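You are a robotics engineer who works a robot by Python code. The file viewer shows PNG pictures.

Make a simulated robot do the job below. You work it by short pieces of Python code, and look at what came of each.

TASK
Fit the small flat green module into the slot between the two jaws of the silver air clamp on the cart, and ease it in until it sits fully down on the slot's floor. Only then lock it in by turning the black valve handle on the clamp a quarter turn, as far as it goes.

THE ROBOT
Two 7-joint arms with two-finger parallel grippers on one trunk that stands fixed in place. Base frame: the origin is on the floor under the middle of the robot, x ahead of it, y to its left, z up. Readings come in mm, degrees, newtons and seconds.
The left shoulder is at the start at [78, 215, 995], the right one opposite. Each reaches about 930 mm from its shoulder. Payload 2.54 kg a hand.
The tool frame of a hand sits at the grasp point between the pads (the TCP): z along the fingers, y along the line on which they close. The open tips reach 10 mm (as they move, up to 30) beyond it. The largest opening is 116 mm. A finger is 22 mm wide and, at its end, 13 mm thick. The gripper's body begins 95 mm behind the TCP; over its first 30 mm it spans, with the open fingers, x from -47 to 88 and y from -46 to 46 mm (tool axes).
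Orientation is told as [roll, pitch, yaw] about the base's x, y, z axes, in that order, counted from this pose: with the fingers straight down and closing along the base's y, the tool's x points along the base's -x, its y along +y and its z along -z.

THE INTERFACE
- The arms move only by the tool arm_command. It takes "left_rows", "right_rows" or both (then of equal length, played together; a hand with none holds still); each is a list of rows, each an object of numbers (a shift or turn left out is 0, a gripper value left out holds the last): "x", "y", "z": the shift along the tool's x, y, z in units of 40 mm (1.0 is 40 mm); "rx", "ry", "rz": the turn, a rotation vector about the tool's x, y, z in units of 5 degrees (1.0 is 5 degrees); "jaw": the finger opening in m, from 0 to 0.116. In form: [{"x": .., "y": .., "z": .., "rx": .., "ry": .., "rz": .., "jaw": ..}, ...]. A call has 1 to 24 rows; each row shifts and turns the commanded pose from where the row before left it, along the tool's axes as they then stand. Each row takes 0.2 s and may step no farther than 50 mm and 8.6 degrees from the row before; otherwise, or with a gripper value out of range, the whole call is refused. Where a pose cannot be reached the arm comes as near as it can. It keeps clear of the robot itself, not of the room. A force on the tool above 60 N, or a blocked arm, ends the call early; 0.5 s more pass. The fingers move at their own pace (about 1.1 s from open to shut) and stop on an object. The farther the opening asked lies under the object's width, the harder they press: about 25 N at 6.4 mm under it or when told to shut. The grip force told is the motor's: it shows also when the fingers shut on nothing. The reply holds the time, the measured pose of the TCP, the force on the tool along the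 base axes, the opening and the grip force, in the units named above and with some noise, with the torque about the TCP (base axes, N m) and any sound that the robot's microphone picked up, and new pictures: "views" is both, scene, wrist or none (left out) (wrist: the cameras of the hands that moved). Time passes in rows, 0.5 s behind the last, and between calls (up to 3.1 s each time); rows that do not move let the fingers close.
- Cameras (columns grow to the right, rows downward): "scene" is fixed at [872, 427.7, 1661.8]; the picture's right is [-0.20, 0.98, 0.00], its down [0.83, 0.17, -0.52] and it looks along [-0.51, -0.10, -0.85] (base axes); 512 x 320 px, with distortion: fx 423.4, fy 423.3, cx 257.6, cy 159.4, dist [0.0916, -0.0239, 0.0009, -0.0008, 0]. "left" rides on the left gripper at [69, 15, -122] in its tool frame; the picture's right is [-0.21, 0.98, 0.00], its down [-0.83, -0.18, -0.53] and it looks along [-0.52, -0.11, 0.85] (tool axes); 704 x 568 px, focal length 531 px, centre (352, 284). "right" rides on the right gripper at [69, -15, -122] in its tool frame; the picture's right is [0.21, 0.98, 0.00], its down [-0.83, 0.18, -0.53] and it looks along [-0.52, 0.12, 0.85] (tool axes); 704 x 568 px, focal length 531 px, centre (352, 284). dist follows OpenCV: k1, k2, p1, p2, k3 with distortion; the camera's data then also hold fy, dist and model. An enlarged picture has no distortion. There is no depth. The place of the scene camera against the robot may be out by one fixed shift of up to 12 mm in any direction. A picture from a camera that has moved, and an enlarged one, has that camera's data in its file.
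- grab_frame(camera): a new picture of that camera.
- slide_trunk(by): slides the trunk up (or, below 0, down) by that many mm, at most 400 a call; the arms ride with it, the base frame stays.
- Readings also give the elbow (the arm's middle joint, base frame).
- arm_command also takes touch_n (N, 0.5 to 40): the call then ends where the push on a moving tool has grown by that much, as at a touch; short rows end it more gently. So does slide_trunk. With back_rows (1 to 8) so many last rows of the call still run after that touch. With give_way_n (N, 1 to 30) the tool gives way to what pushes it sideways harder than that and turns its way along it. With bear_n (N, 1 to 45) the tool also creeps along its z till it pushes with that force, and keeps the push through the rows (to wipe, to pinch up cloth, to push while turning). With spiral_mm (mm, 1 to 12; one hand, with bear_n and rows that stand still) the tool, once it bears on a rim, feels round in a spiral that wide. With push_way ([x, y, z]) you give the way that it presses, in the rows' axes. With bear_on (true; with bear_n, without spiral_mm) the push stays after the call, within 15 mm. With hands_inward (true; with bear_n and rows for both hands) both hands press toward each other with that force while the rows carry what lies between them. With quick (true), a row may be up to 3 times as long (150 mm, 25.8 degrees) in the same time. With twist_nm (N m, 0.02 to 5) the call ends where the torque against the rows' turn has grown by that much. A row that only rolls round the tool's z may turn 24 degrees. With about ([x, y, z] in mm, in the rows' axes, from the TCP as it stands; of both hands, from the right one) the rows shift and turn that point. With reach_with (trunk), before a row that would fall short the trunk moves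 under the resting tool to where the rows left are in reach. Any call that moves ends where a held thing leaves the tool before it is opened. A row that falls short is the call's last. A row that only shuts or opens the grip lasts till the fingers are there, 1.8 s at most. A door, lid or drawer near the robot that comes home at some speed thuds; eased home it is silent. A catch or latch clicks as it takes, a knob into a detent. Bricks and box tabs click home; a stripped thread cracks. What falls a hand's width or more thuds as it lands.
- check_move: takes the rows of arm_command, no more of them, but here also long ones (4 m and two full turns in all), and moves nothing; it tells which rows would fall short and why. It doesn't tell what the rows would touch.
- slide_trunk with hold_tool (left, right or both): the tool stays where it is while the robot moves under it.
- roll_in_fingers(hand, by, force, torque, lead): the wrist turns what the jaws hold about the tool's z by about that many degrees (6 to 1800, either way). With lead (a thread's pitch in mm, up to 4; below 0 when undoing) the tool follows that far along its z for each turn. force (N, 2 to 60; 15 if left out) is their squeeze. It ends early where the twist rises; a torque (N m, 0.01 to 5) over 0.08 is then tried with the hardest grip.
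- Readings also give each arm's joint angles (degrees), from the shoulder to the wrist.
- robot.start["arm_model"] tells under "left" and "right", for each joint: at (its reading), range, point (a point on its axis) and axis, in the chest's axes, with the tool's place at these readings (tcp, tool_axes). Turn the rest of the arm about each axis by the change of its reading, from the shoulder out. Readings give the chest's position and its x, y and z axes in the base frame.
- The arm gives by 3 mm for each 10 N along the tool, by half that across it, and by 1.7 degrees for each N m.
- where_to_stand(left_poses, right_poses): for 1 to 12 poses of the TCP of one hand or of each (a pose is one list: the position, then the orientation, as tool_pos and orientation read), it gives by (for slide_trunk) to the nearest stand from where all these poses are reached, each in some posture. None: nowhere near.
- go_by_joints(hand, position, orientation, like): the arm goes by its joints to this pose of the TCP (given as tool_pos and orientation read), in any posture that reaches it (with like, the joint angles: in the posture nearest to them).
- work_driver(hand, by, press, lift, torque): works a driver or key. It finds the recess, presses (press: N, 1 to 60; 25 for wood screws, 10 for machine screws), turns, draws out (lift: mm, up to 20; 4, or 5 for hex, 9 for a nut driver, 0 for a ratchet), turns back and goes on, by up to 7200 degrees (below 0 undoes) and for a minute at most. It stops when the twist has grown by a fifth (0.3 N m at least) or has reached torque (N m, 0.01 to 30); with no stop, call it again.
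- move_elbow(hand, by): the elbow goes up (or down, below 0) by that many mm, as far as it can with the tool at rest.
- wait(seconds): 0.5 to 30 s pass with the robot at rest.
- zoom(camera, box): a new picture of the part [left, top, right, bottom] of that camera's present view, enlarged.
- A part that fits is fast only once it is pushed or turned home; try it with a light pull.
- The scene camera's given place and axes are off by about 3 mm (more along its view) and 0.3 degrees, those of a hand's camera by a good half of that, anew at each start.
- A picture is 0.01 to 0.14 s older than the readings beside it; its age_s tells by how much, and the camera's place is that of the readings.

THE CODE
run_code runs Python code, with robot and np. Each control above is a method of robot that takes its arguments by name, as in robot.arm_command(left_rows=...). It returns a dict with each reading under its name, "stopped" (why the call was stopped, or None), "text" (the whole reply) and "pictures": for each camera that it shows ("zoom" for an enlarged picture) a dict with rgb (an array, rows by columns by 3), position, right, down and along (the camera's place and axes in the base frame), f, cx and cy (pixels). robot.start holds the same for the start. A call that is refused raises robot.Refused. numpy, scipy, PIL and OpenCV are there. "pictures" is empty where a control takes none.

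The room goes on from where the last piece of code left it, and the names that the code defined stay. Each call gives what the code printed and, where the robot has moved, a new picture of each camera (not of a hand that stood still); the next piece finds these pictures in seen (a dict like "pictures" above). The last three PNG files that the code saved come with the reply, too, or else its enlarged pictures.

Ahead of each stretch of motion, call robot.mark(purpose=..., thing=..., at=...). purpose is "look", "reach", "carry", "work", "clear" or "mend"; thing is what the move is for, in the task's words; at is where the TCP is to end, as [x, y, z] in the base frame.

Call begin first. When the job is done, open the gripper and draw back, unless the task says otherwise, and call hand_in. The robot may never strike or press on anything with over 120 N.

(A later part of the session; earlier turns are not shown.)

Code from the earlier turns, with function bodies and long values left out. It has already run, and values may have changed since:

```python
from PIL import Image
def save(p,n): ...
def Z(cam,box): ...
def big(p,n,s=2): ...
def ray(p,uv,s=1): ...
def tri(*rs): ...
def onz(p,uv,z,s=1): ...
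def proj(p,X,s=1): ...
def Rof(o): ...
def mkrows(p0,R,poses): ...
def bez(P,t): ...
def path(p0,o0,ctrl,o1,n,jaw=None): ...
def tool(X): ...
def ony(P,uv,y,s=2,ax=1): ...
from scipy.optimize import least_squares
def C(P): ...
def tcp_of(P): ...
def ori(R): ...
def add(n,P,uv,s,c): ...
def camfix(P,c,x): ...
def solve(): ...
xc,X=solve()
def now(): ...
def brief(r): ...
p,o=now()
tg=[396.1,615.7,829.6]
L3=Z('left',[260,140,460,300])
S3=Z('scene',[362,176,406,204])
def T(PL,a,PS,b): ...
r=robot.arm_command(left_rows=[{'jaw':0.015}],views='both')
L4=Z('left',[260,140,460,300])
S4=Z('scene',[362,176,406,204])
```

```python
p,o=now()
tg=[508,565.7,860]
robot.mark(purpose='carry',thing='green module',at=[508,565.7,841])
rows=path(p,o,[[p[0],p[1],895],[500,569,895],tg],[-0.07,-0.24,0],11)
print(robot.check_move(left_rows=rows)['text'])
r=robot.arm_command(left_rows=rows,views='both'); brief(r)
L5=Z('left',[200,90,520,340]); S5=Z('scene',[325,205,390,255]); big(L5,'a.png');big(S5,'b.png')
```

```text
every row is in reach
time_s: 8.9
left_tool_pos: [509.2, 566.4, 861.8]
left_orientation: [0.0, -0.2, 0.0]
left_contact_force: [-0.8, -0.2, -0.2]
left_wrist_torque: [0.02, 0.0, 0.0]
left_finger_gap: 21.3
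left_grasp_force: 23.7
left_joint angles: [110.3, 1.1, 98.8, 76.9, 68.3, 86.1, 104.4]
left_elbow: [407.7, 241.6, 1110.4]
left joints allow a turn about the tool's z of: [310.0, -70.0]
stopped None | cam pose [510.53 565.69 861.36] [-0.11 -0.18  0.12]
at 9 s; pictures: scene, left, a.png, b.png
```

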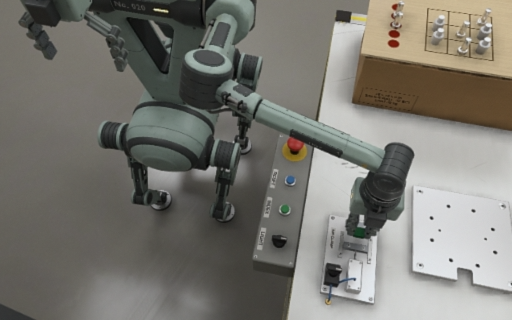

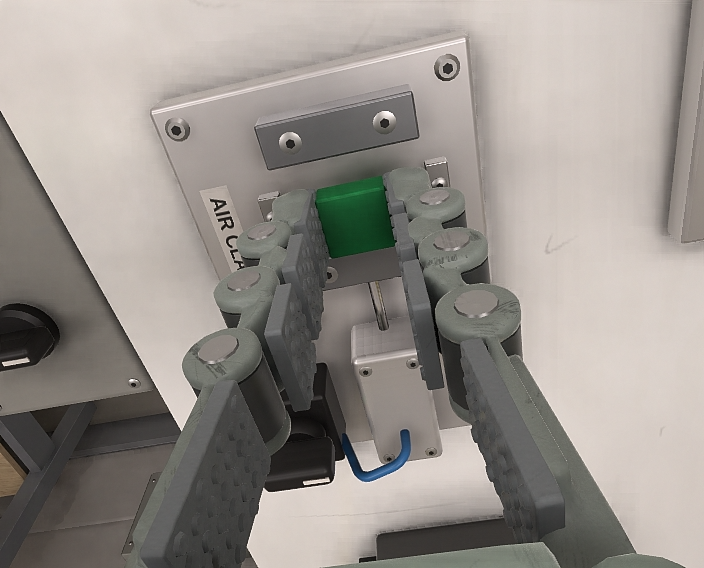

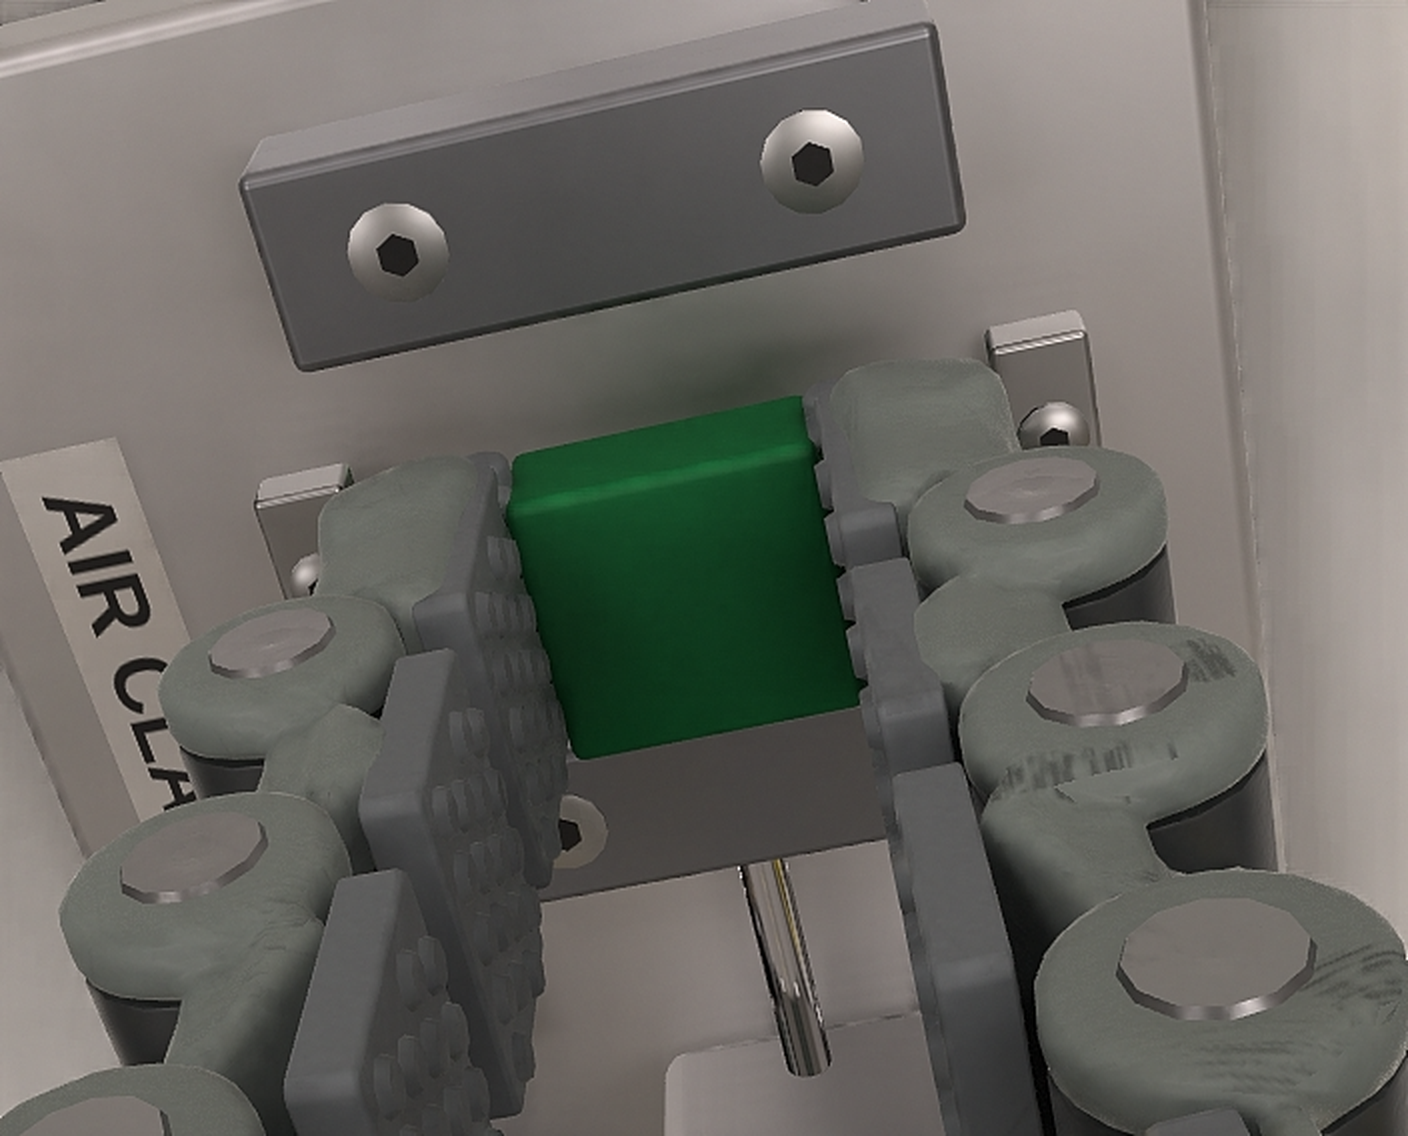

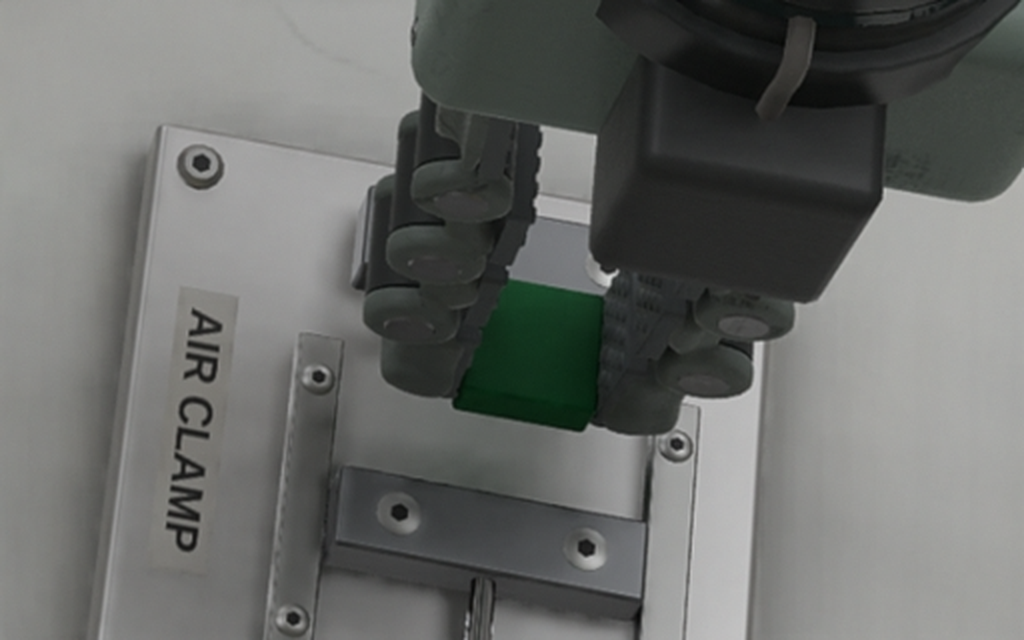

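```python
def shiftfit(P,pts,s=2):
    Q=camfix(P,1,xc)
    def f(t):
        q=dict(Q);q['position']=Q['position']+t
        return np.concatenate([proj(q,X[k],s)-np.array(uv) for k,uv in pts.items()])
    so=least_squares(f,np.zeros(3)); Q['position']=Q['position']+so.x
    print('shift',so.x,'res',so.fun); return Q,so.x
Q5,t5=shiftfit(L5,{'fs1':(397,255),'fs2':(812,163),'r3':(1054,439),'ms1':(566,834),'fj_in1':(299,373),'fj_in2':(967,229)})
print('tcp in clamp frame',now()[0]+t5)
QS=camfix(S5,'s',xc)
print(tri(ray(Q5,(864,704),2),ray(QS,(597,402),2)),tri(ray(Q5,(812,440),2),ray(QS,(606,296),2)),tri(ray(Q5,(576,760),2),ray(QS,(467,380),2)))
```

```text
shift [-1.97  1.4  -1.07] res [ 0.5  -0.58  1.19  1.06  0.68  4.03 -2.03 -0.92  0.04 -3.65 -0.63  0.1 ]
tcp in clamp frame [508.56 567.1  860.28]
(array([518.9 , 577.6 , 836.94]), array([-0.02, -0.1 , -0.01])) (array([499.48, 577.75, 835.16]), array([0.04, 0.16, 0.01])) (array([519.26, 556.77, 836.68]), array([0.02, 0.06, 0.  ]))
at 9 s; pictures: none, as the robot has not moved
```

```python
p,o=now();R=Rof(o)
ds=[(-0.8,-0.5,-3),(-1.5,-1,-7),(-1.8,-1.1,-11),(-1.8,-1.1,-14),(-1.8,-1.1,-16)]+[(-1.8,-1.1,-16-0.8*i) for i in range(1,11)]
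robot.mark(purpose='carry',thing='green module',at=[float(v) for v in p+[-1.8,-1.1,-20]])
r=robot.arm_command(left_rows=mkrows(p,R,[(p+d,R,None) for d in ds]),touch_n=4,views='both'); brief(r)
L6=Z('left',[200,90,520,340]); S6=Z('scene',[325,205,390,255]); big(L6,'a.png');big(S6,'b.png')
```

```text
time_s: 11.7
left_tool_pos: [508.1, 565.0, 842.5]
left_orientation: [0.0, -0.1, 0.1]
left_contact_force: [0.0, 0.2, 0.6]
left_wrist_torque: [-0.01, 0.0, -0.04]
left_finger_gap: 21.3
left_grasp_force: 24.5
left_joint angles: [108.8, 0.8, 99.8, 78.4, 69.6, 84.4, 103.5]
left_elbow: [408.9, 241.5, 1104.3]
left joints allow a turn about the tool's z of: [310.0, -70.0]
stopped in row 12 (left hand): the force on the tool changed by as much as was asked; the commanded pose now lies on the row's line, as far along as the tool got
stopped stopped in row 12 (left hand): the force on the tool changed by as much as was asked; the commanded pose now lies on the row's line, as far along as the tool got | cam pose [509.01 563.72 841.36] [-0.04 -0.12  0.19]
at 12 s; pictures: scene, left, a.png, b.png
```

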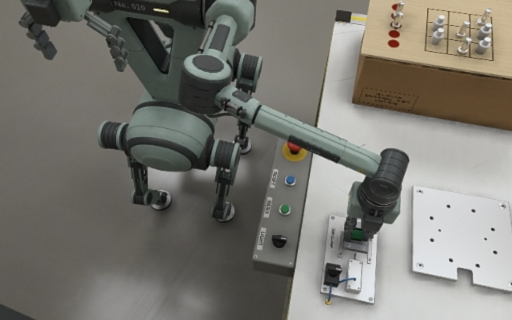

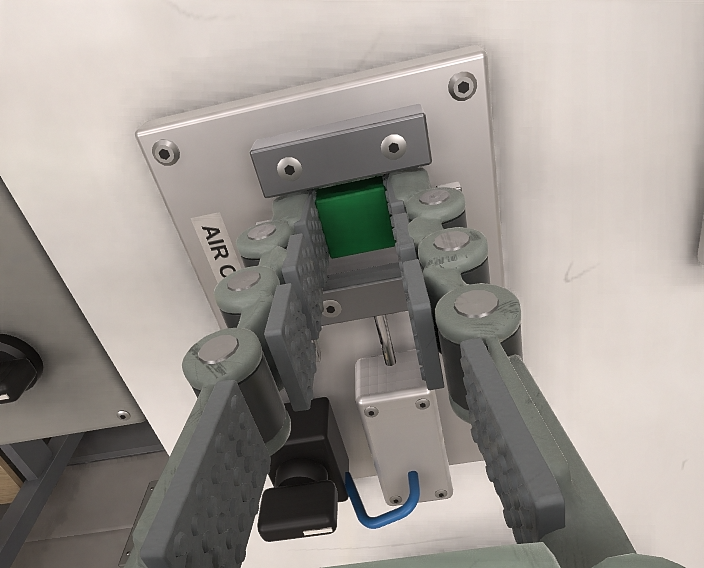

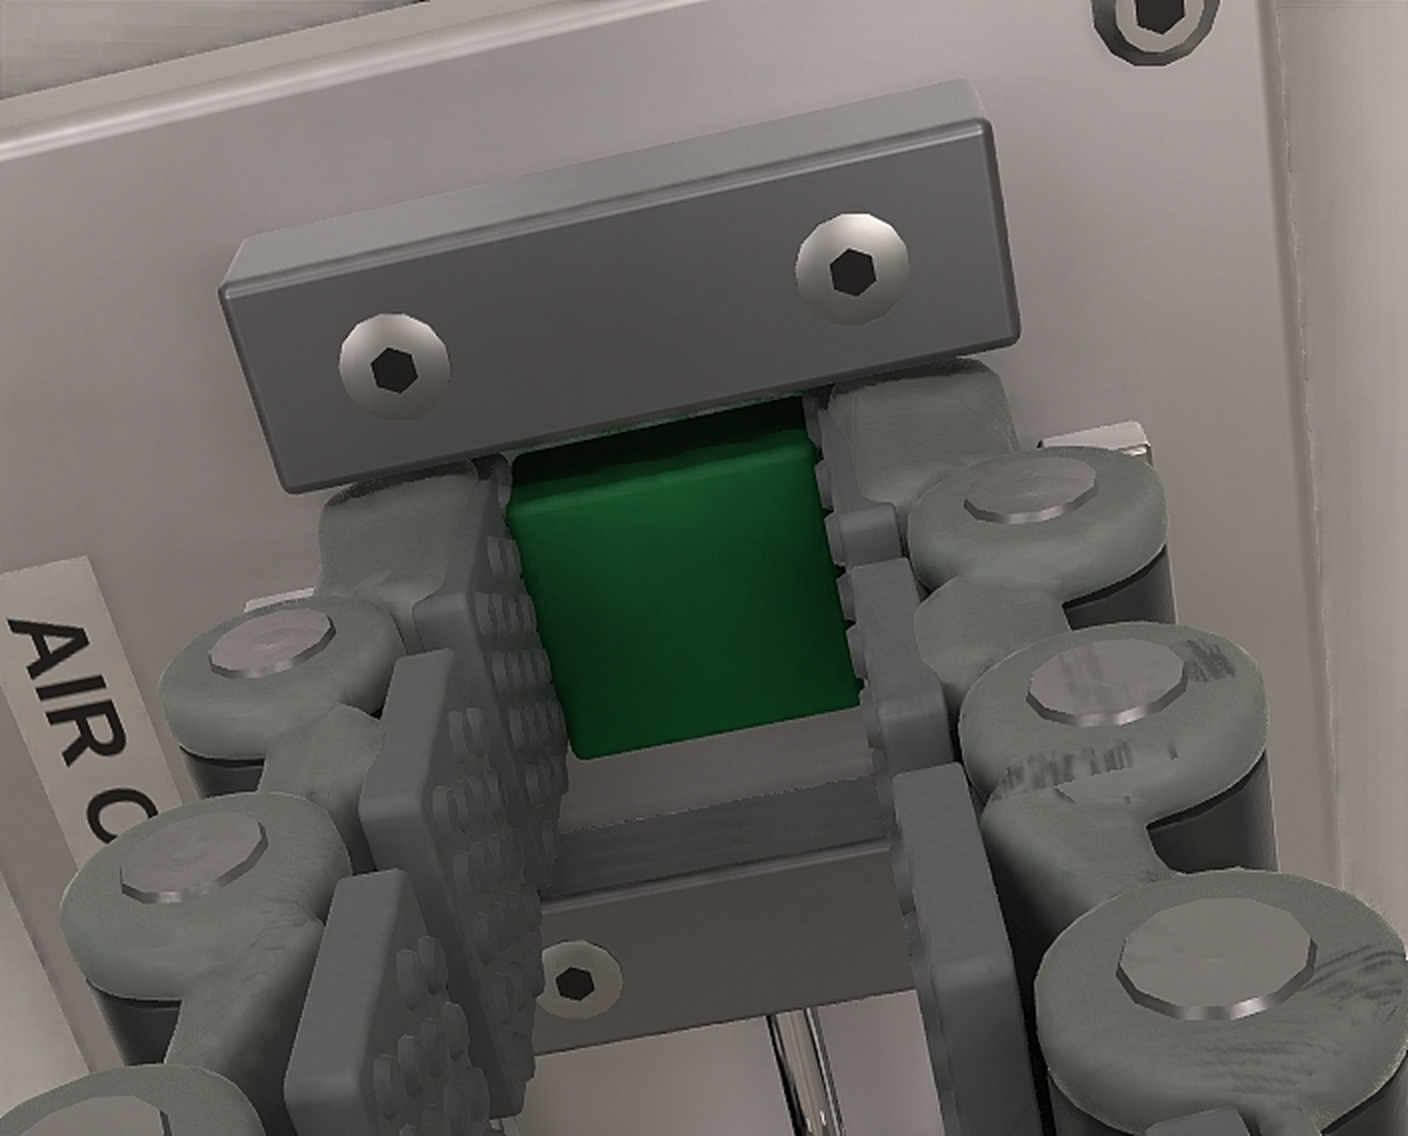

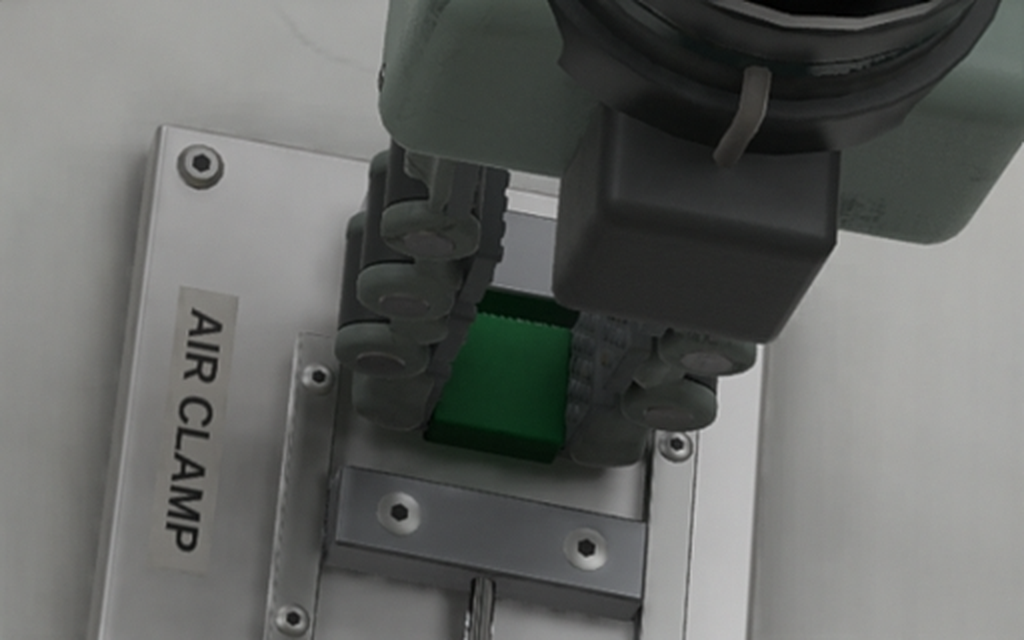

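```python
Q6,t6=shiftfit(L6,{'fs1':(394,370),'fs2':(853,272),'ms1':(575,984),'fj_in1':(285,495),'fj_in2':(1022,343)})
QS=camfix(S6,'s',xc)
print(tri(ray(Q6,(864,704),2),ray(QS,(566,436),2)),tri(ray(Q6,(812,440),2),ray(QS,(574,328),2)),tri(ray(Q6,(576,760),2),ray(QS,(438,418),2)))
L7=Z('left',[240,390,440,560]); S7=Z('scene',[315,255,365,292]); 
def bright(p,n,g=0.55):
    im=Image.fromarray((255*(p['rgb']/255.)**g).astype('uint8')); im.resize((im.width*2,im.height*2),Image.LANCZOS).save(n)
bright(L7,'a.png');bright(S7,'b.png')
```

```text
shift [-2.16  2.08 -0.7 ] res [-0.51  0.39  0.85  1.57 -0.34  0.22 -0.   -2.23 -0.07 -0.03]
(array([517.2 , 576.49, 817.31]), array([0.01, 0.05, 0.  ])) (array([497.48, 576.45, 816.15]), array([0.03, 0.13, 0.01])) (array([517.91, 555.63, 816.47]), array([0.09, 0.27, 0.  ]))
at 12 s; pictures: a.png, b.png
```

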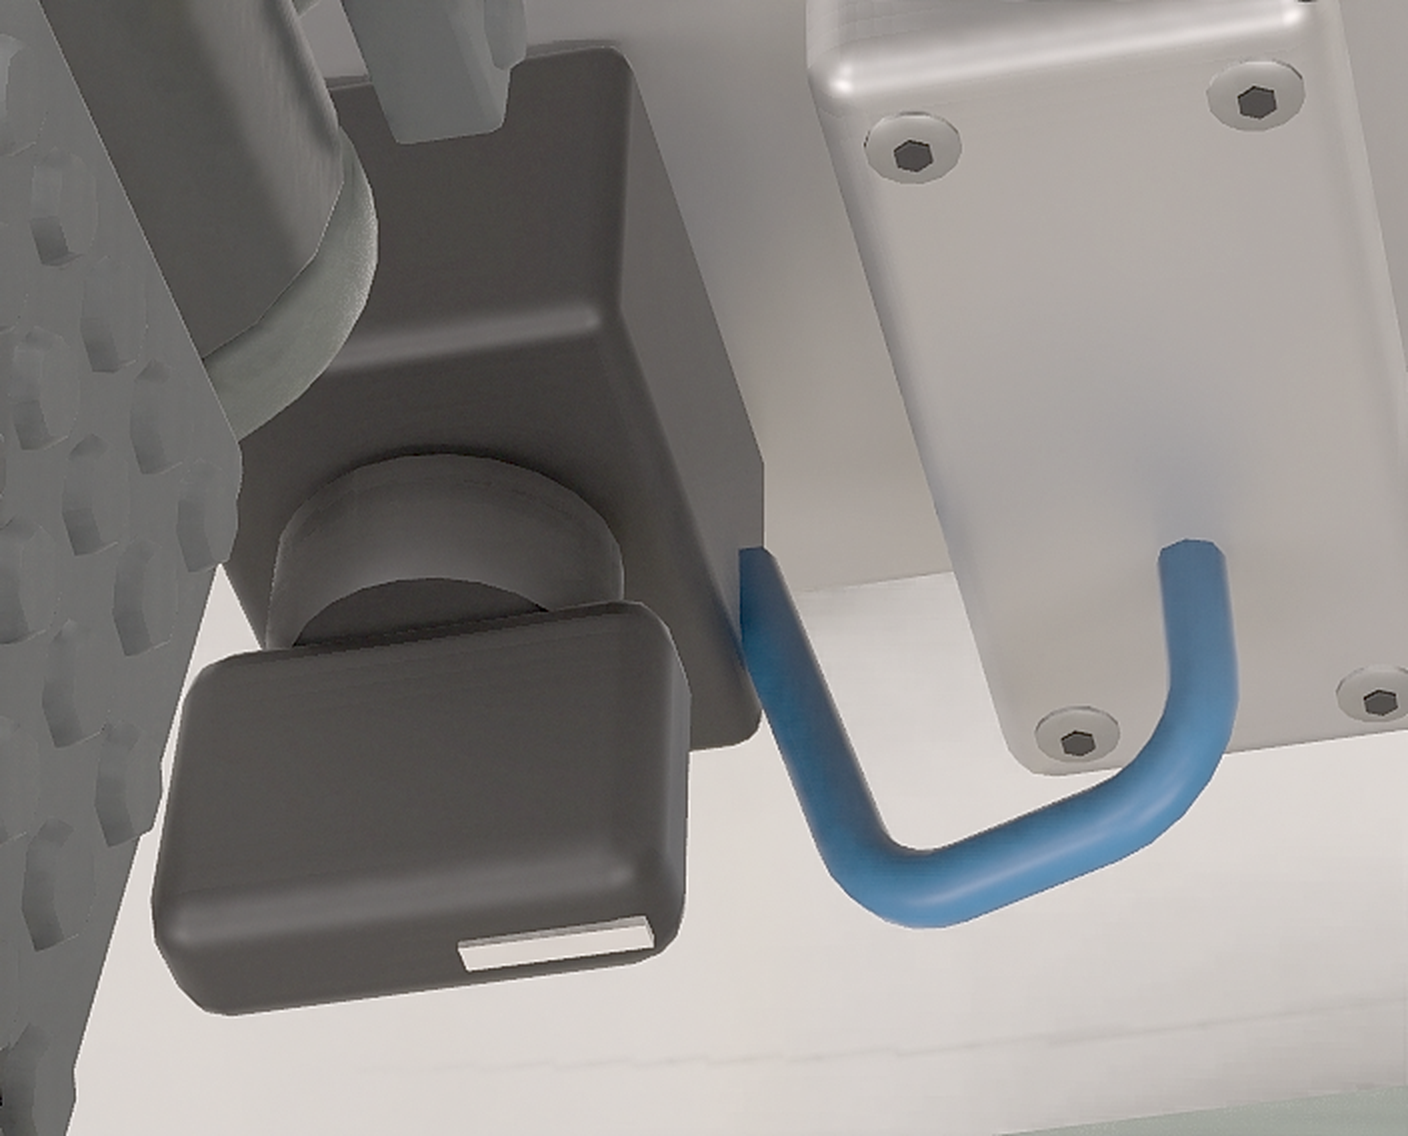

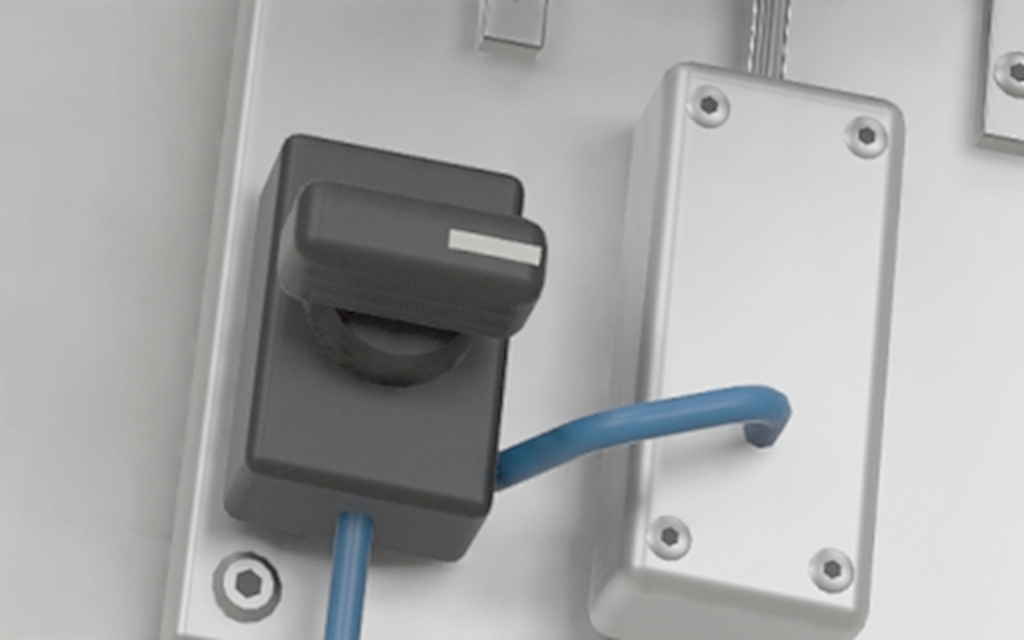

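```python
Q7=camfix(L7,1,xc);Q7['position']=Q7['position']+t6;QS7=camfix(S7,'s',xc)
for k,(a,b) in {'mi1':((458,953),(449,229)),'mi2':((467,971),(447,249)),'mo1':((644,930),(541,246)),'mo2':((654,947),(540,266)),'cyl1':((913,156),(709,104)),'cyl3':((1078,743),(669,536)),
 'hosebend':((890,880),(590,432)),'hosebend2':((1170,790),(760,402)),'h_top_nl':((158,935),(303,180)),'h_top_nr':((665,872),(548,220)),'h_top_fl':((205,1020),(292,252)),'h_top_fr':((690,955),(543,298))}.items():
    print(k,*tri(ray(Q7,a,2),ray(QS7,b,2)))
def onx(P,uv,x,s=2):
    o,d=ray(P,uv,s);return o+d*(x-o[0])/d[0]
print('handle lower edge',onx(Q7,(420,628),597.7),'left',onx(Q7,(170,790),598.5),'right',onx(Q7,(688,790),605),'collar',onx(Q7,(272,600),602.5),onx(Q7,(623,570),602.5))
p,o=now();R=Rof(o)
rows=path(p,o,[[p[0],p[1],930],[515,562,950],[603,523,935],[603,523,905]],[0,0,-90],18)
print(robot.check_move(left_rows=rows)['text'])
```

```text
mi1 [601.68 526.79 853.58] [-0.07 -0.21 -0.  ]
mi2 [603.82 526.77 853.25] [-0.04 -0.12 -0.  ]
mo1 [601.53 536.85 853.74] [-0.03 -0.11 -0.  ]
mo2 [603.64 536.95 853.37] [-0.01 -0.04 -0.  ]
cyl1 [573.11 557.15 830.85] [-0.02 -0.1  -0.01]
cyl3 [623.39 557.34 830.57] [-0.03 -0.17 -0.02]
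hosebend [617.33 546.39 841.92] [-0.14 -0.62 -0.04]
hosebend2 [610.52 563.77 843.41] [-0.02 -0.1  -0.01]
h_top_nl [599.07 510.77 852.05] [-0.21 -0.52  0.02]
h_top_nr [598.25 538.05 852.72] [-0.2  -0.71 -0.03]
h_top_fl [607.34 510.66 851.73] [-0.23 -0.6   0.02]
h_top_fr [606.73 537.97 852.01] [-0.05 -0.18 -0.01]
handle lower edge [597.7  524.48 836.41] left [598.5  510.94 843.99] right [605.   538.23 843.5 ] collar [602.5  513.6  829.24] [602.5  534.66 830.56]
every row is in reach
at 12 s; pictures: scene
```

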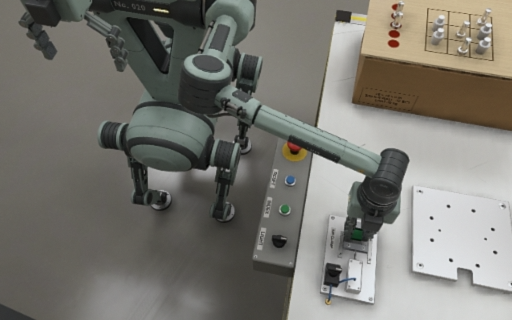

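```python
p,o=now();R=Rof(o)
robot.mark(purpose='clear',thing='green module',at=[float(v) for v in p+[0,0,40]])
rows=[{'jaw':0.0265},{}]+mkrows(p,R,[(p+[0,0,d],R,None) for d in (3,10,22,34,40)])
r=robot.arm_command(left_rows=rows,views='both'); brief(r)
L8=Z('left',[200,40,520,290]); S8=Z('scene',[325,205,390,255]); big(L8,'a.png');big(S8,'b.png')
```

```text
time_s: 14.0
left_tool_pos: [507.0, 564.6, 881.7]
left_orientation: [0.0, -0.2, -0.5]
left_contact_force: [-0.6, 0.7, 0.1]
left_wrist_torque: [-0.01, 0.0, -0.01]
left_finger_gap: 26.4
left_grasp_force: 0.1
left_joint angles: [111.6, 0.8, 97.2, 76.5, 67.4, 88.1, 104.0]
left_elbow: [405.4, 239.0, 1124.3]
left joints allow a turn about the tool's z of: [310.0, -70.0]
stopped None | cam pose [507.07 563.43 881.5 ] [-0.16 -0.21 -0.34]
at 14 s; pictures: scene, left, a.png, b.png
```

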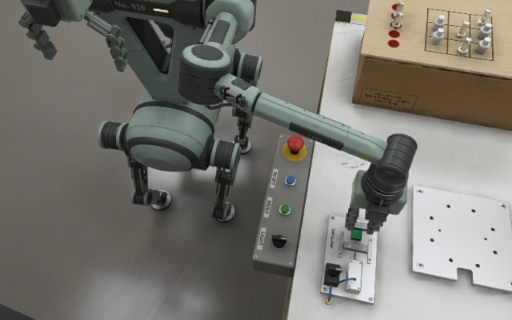

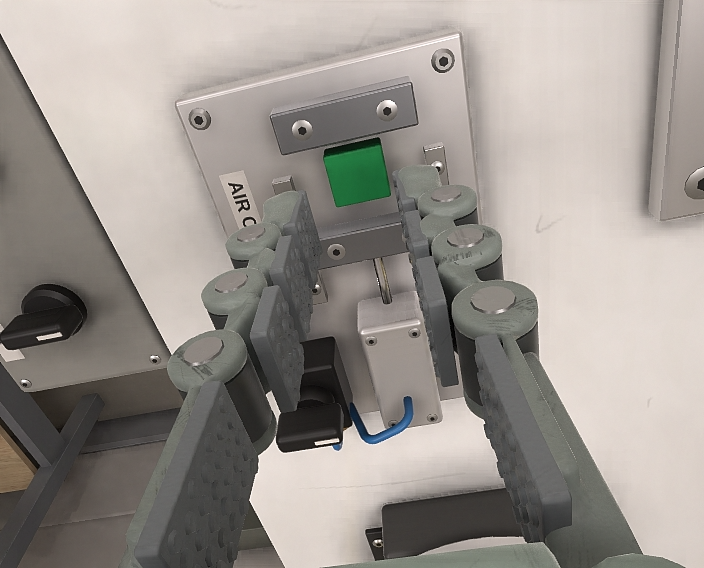

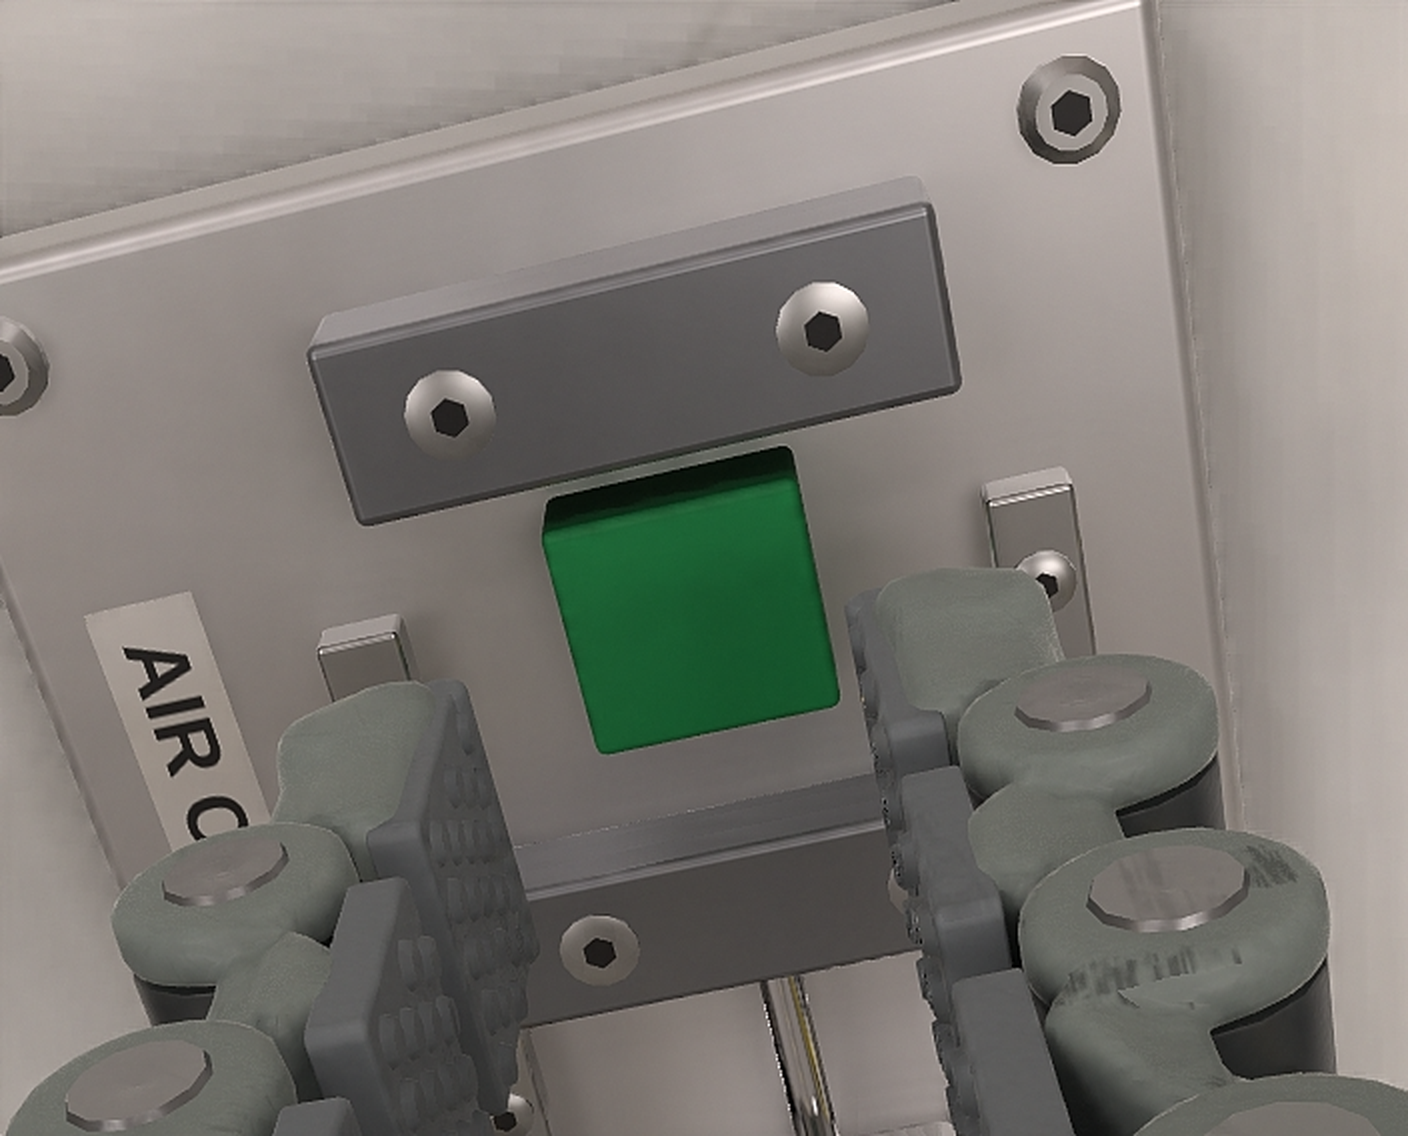

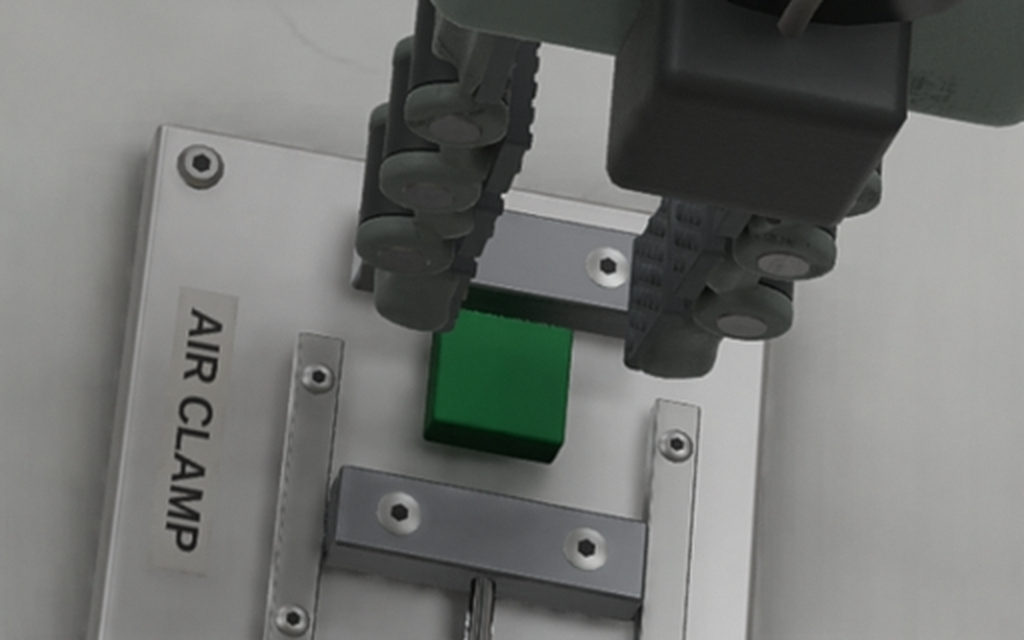

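```python
p,o=now()
tg=[603,523,896]
robot.mark(purpose='reach',thing='black valve handle',at=[603,523,873])
rows=path(p,o,[[p[0]+10,p[1]-4,920],[598,525,925],tg],[0,0,-90],16,0.021)
print(robot.check_move(left_rows=rows)['text'])
r=robot.arm_command(left_rows=rows,views='both'); brief(r)
L9=Z('left',[220,70,500,300]); S9=Z('scene',[312,245,372,295]); bright(L9,'a.png',.7);bright(S9,'b.png',.7)
```

```text
every row is in reach
time_s: 17.3
left_tool_pos: [603.1, 525.5, 895.5]
left_orientation: [0.1, 0.4, -89.8]
left_contact_force: [0.6, 0.8, 0.2]
left_wrist_torque: [0.04, -0.02, -0.01]
left_finger_gap: 20.6
left_grasp_force: 0.1
left_joint angles: [113.9, 2.8, 107.1, 57.5, 60.1, 88.1, 33.8]
left_elbow: [398.8, 249.8, 1131.2]
left joints allow a turn about the tool's z of: [220.0, -140.0]
stopped None | cam pose [602.86 525.02 895.79] [  0.     0.52 -89.68]
at 17 s; pictures: scene, left, a.png, b.png
```

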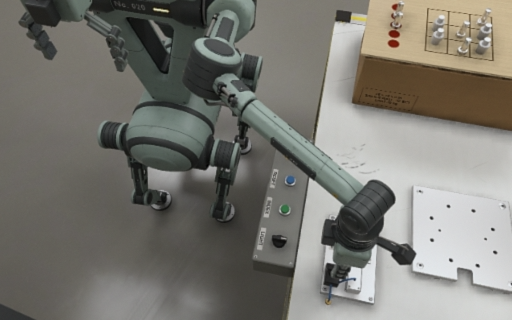

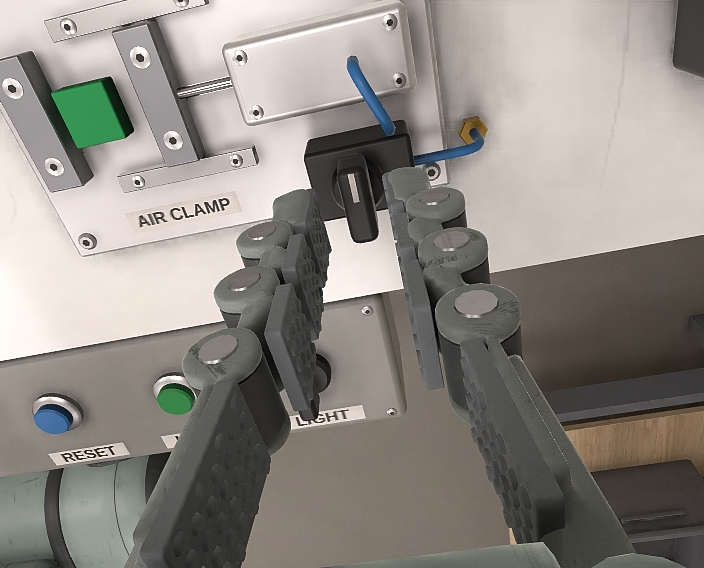

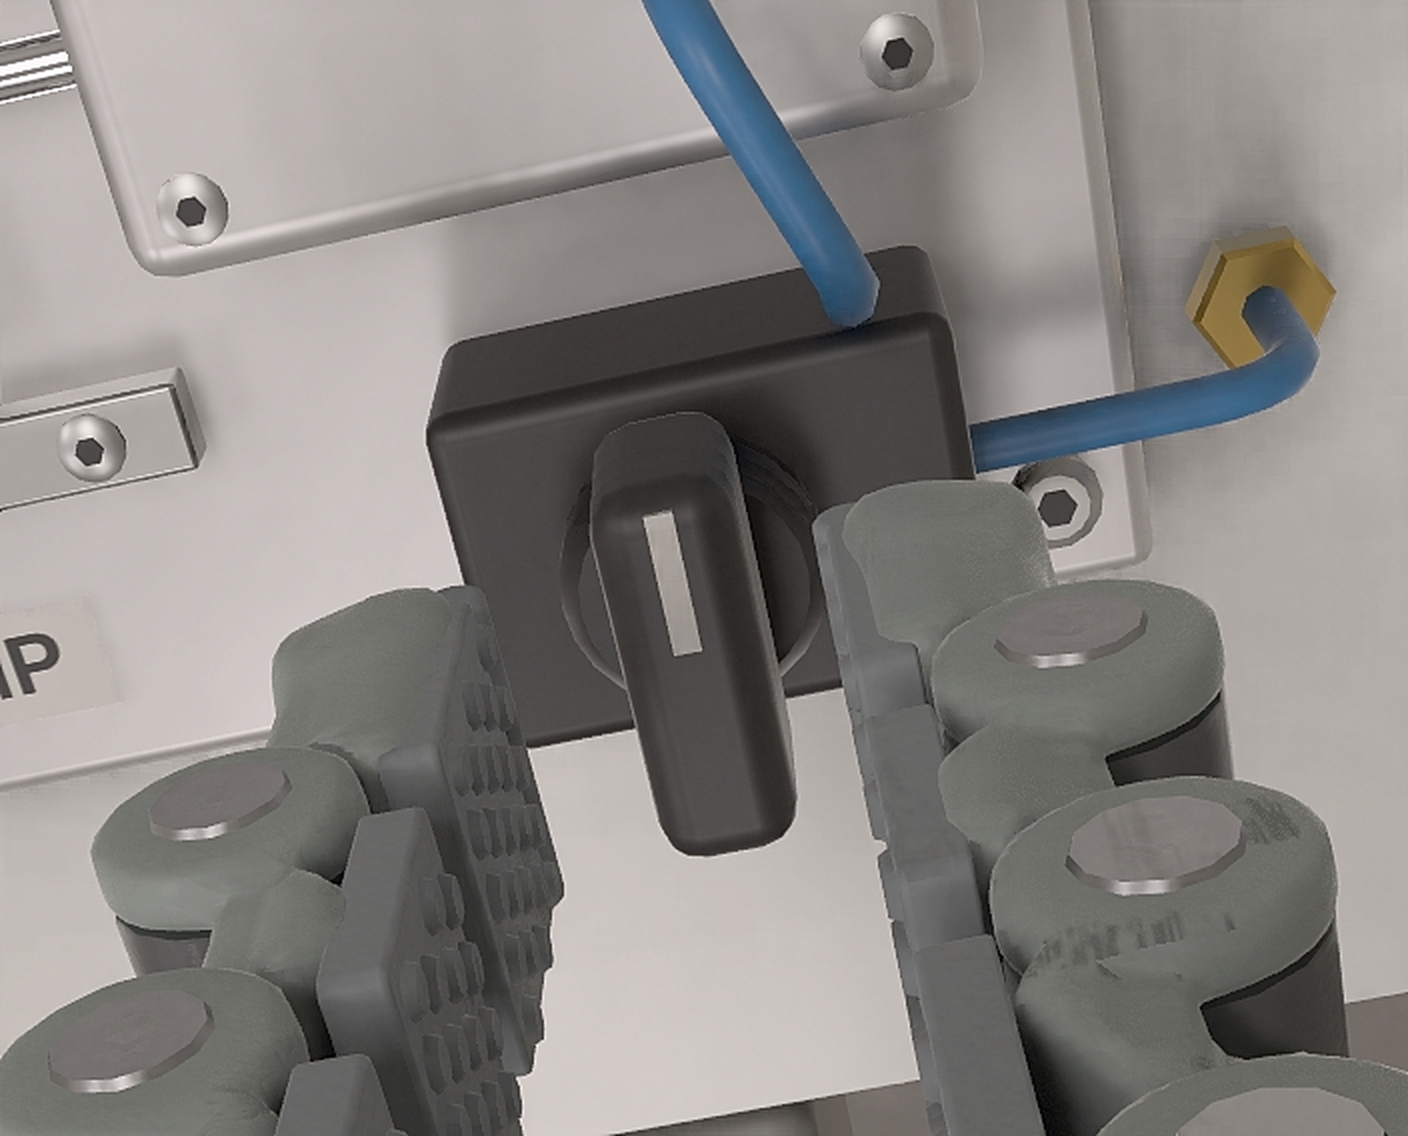

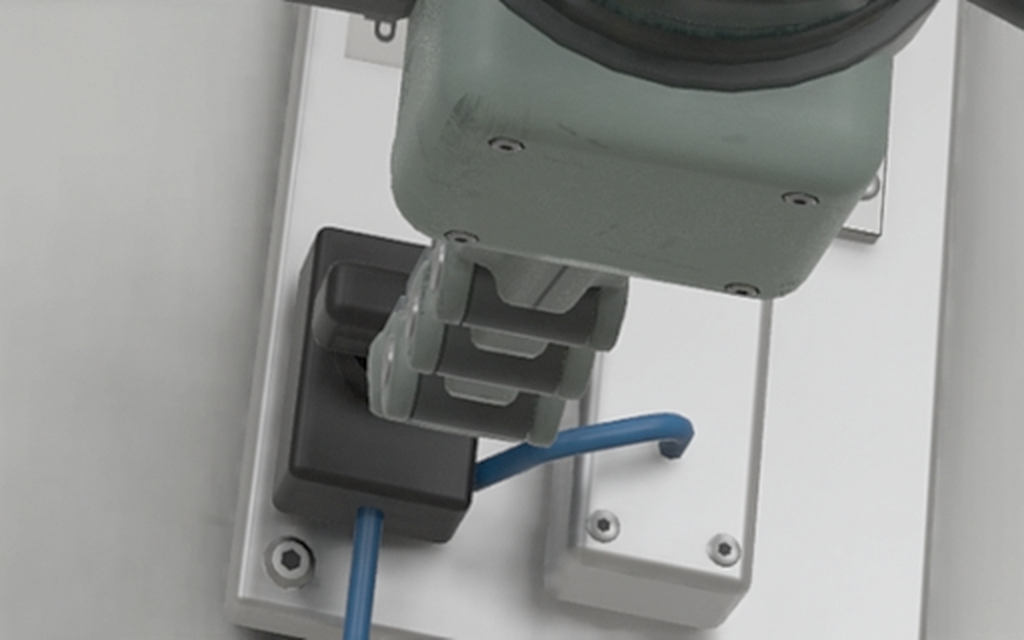

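```python
Q9,t9=shiftfit(L9,{'cyl1':(191,211),'cyl3':(897,54),'r2':(89,451),'mark_in1':(673,657),'mark_in2':(704,651),'mark_out1':(642,517),'mark_out2':(673,511)})
p,o=now();print(p+t9,p+t9+Rof(o)@[0,0,25])
print([onz(Q9,uv,851,2) for uv in [(660,476),(735,852),(622,670),(768,650)]])
print([onz(Q9,uv,826.5,2) for uv in [(426,425),(945,310),(530,748)]])
```

```text
shift [-0.6  2.6 -0.8] res [-0.74  0.97 -0.3  -0.08 -0.86  4.   -0.52 -1.32  2.74 -1.73 -1.77  0.67  1.29 -1.78]
[602.26 527.62 894.99] [602.26 527.85 869.99]
[array([602.92, 538.51, 851.  ]), array([602.39, 510.24, 851.  ]), array([597.5 , 525.58, 851.  ]), array([607.59, 524.96, 851.  ])]
[array([584.73, 537.68, 826.5 ]), array([624.02, 538.18, 826.5 ]), array([586.17, 510.35, 826.5 ])]
at 17 s; pictures: none, as the robot has not moved
```

```python
p,o=now()
tg=p+[0.3,-3.5,-23]
robot.mark(purpose='reach',thing='black valve handle',at=[float(v) for v in tg])
r=robot.arm_command(left_rows=path(p,o,[tg+[0,0,12],tg],[0,0.2,-90],5),touch_n=5,views='both'); brief(r)
L10=Z('left',[220,70,500,300]); bright(L10,'a.png',.7)
```

```text
time_s: 18.8
left_tool_pos: [603.1, 521.7, 874.2]
left_orientation: [0.1, 0.0, -90.1]
left_contact_force: [0.0, 1.0, -0.6]
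left_wrist_torque: [-0.01, -0.01, 0.01]
left_finger_gap: 20.6
left_grasp_force: 0.1
left_joint angles: [112.3, 1.9, 108.2, 59.8, 61.4, 86.0, 32.8]
left_elbow: [404.3, 244.2, 1120.3]
left joints allow a turn about the tool's z of: [220.0, -140.0]
stopped None | cam pose [603.86 521.65 872.03] [ -0.02   0.07 -90.07]
at 19 s; pictures: scene, left, a.png
```

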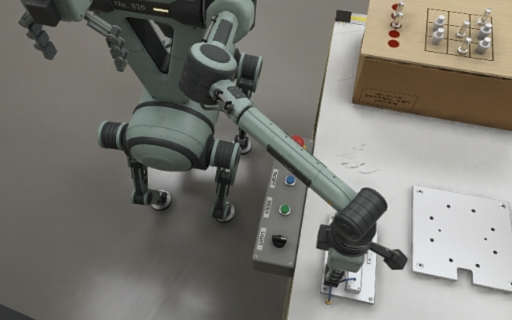

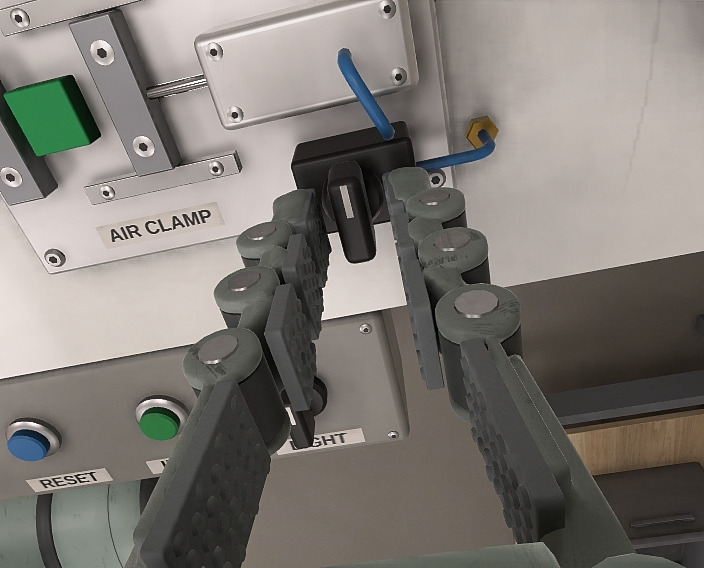

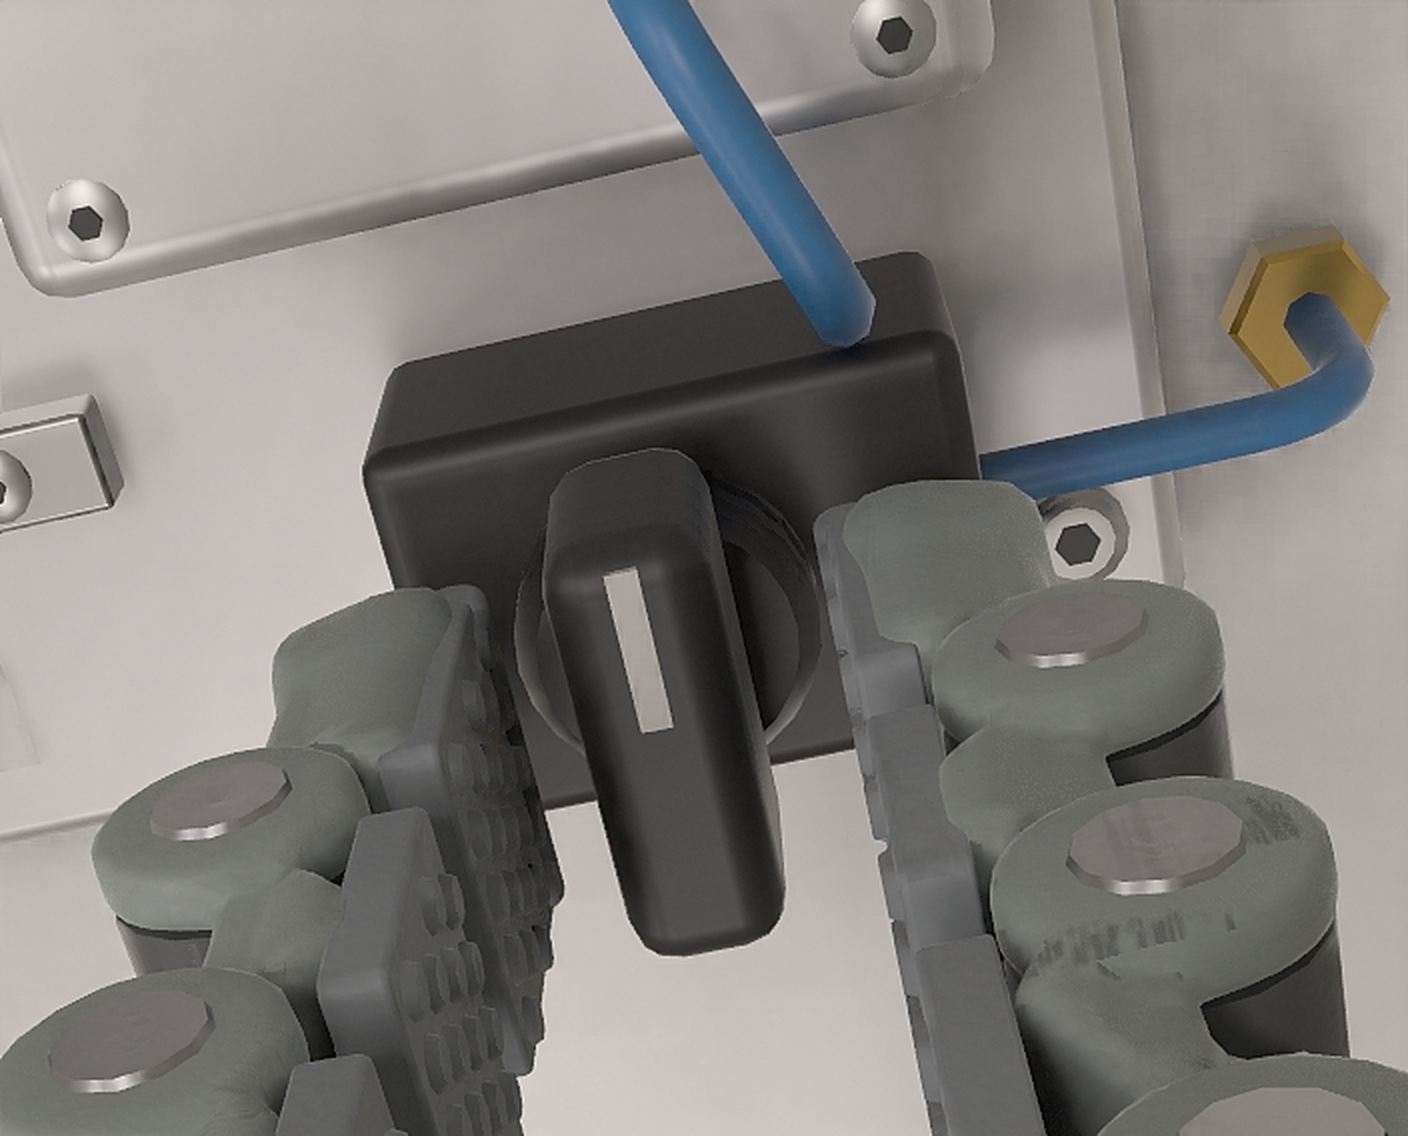

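```python
Q10,t10=shiftfit(L10,{'cyl1':(86,222),'cyl3':(894,35),'mark_in1':(640,734),'mark_in2':(675,727),'mark_out1':(602,574),'mark_out2':(637,567)})
p,o=now();print(p+t10)
robot.mark(purpose='work',thing='black valve handle',at=[float(v) for v in p])
r=robot.arm_command(left_rows=[{'jaw':0.0}]); brief(r)
if 6<r['left_finger_gap']<13 and np.linalg.norm(r['left_contact_force'])<12:
    steps=[2,3,4,5]+[7]*9+[5,4,2]
    print(sum(steps))
    r=robot.arm_command(left_rows=[{'rz':s/5} for s in steps],twist_nm=0.35,views='both'); brief(r)
```

```text
shift [-0.84  0.45 -1.14] res [-1.61  0.91 -0.4   0.4  -0.85 -1.34  3.52 -1.82 -2.52  2.4   1.81 -0.57]
[603.03 522.1  870.89]
time_s: 19.6
left_tool_pos: [602.9, 520.7, 872.8]
left_orientation: [0.1, 0.0, -90.1]
left_contact_force: [0.9, 0.3, 0.7]
left_mean force: [-0.59, 0.02, -0.13]
left_wrist_torque: [-0.01, 0.04, 0.02]
left_finger_gap: 9.9
left_grasp_force: 25.0
left_joint angles: [112.3, 1.8, 108.2, 59.9, 61.3, 86.0, 32.8]
left_elbow: [404.3, 244.2, 1120.3]
left joints allow a turn about the tool's z of: [220.0, -140.0]
stopped None | cam pose [603.21 519.57 872.01] [ -0.14  -0.05 -89.98]
88
time_s: 23.9
left_tool_pos: [601.9, 522.5, 872.0]
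left_orientation: [-0.2, -0.2, -177.4]
left_contact_force: [-4.5, 1.2, -1.0]
left_wrist_torque: [0.1, 0.07, 0.19]
left_finger_gap: 9.9
left_grasp_force: 24.8
left_joint angles: [118.5, 4.8, 119.8, 59.8, 48.6, 80.4, -50.5]
left_elbow: [387.9, 260.5, 1153.0]
left joints allow a turn about the tool's z of: [130.0, -230.0]
stopped None | cam pose [601.13 522.05 870.64] [  -0.2    -0.23 -177.21]
at 24 s; pictures: scene, left
```

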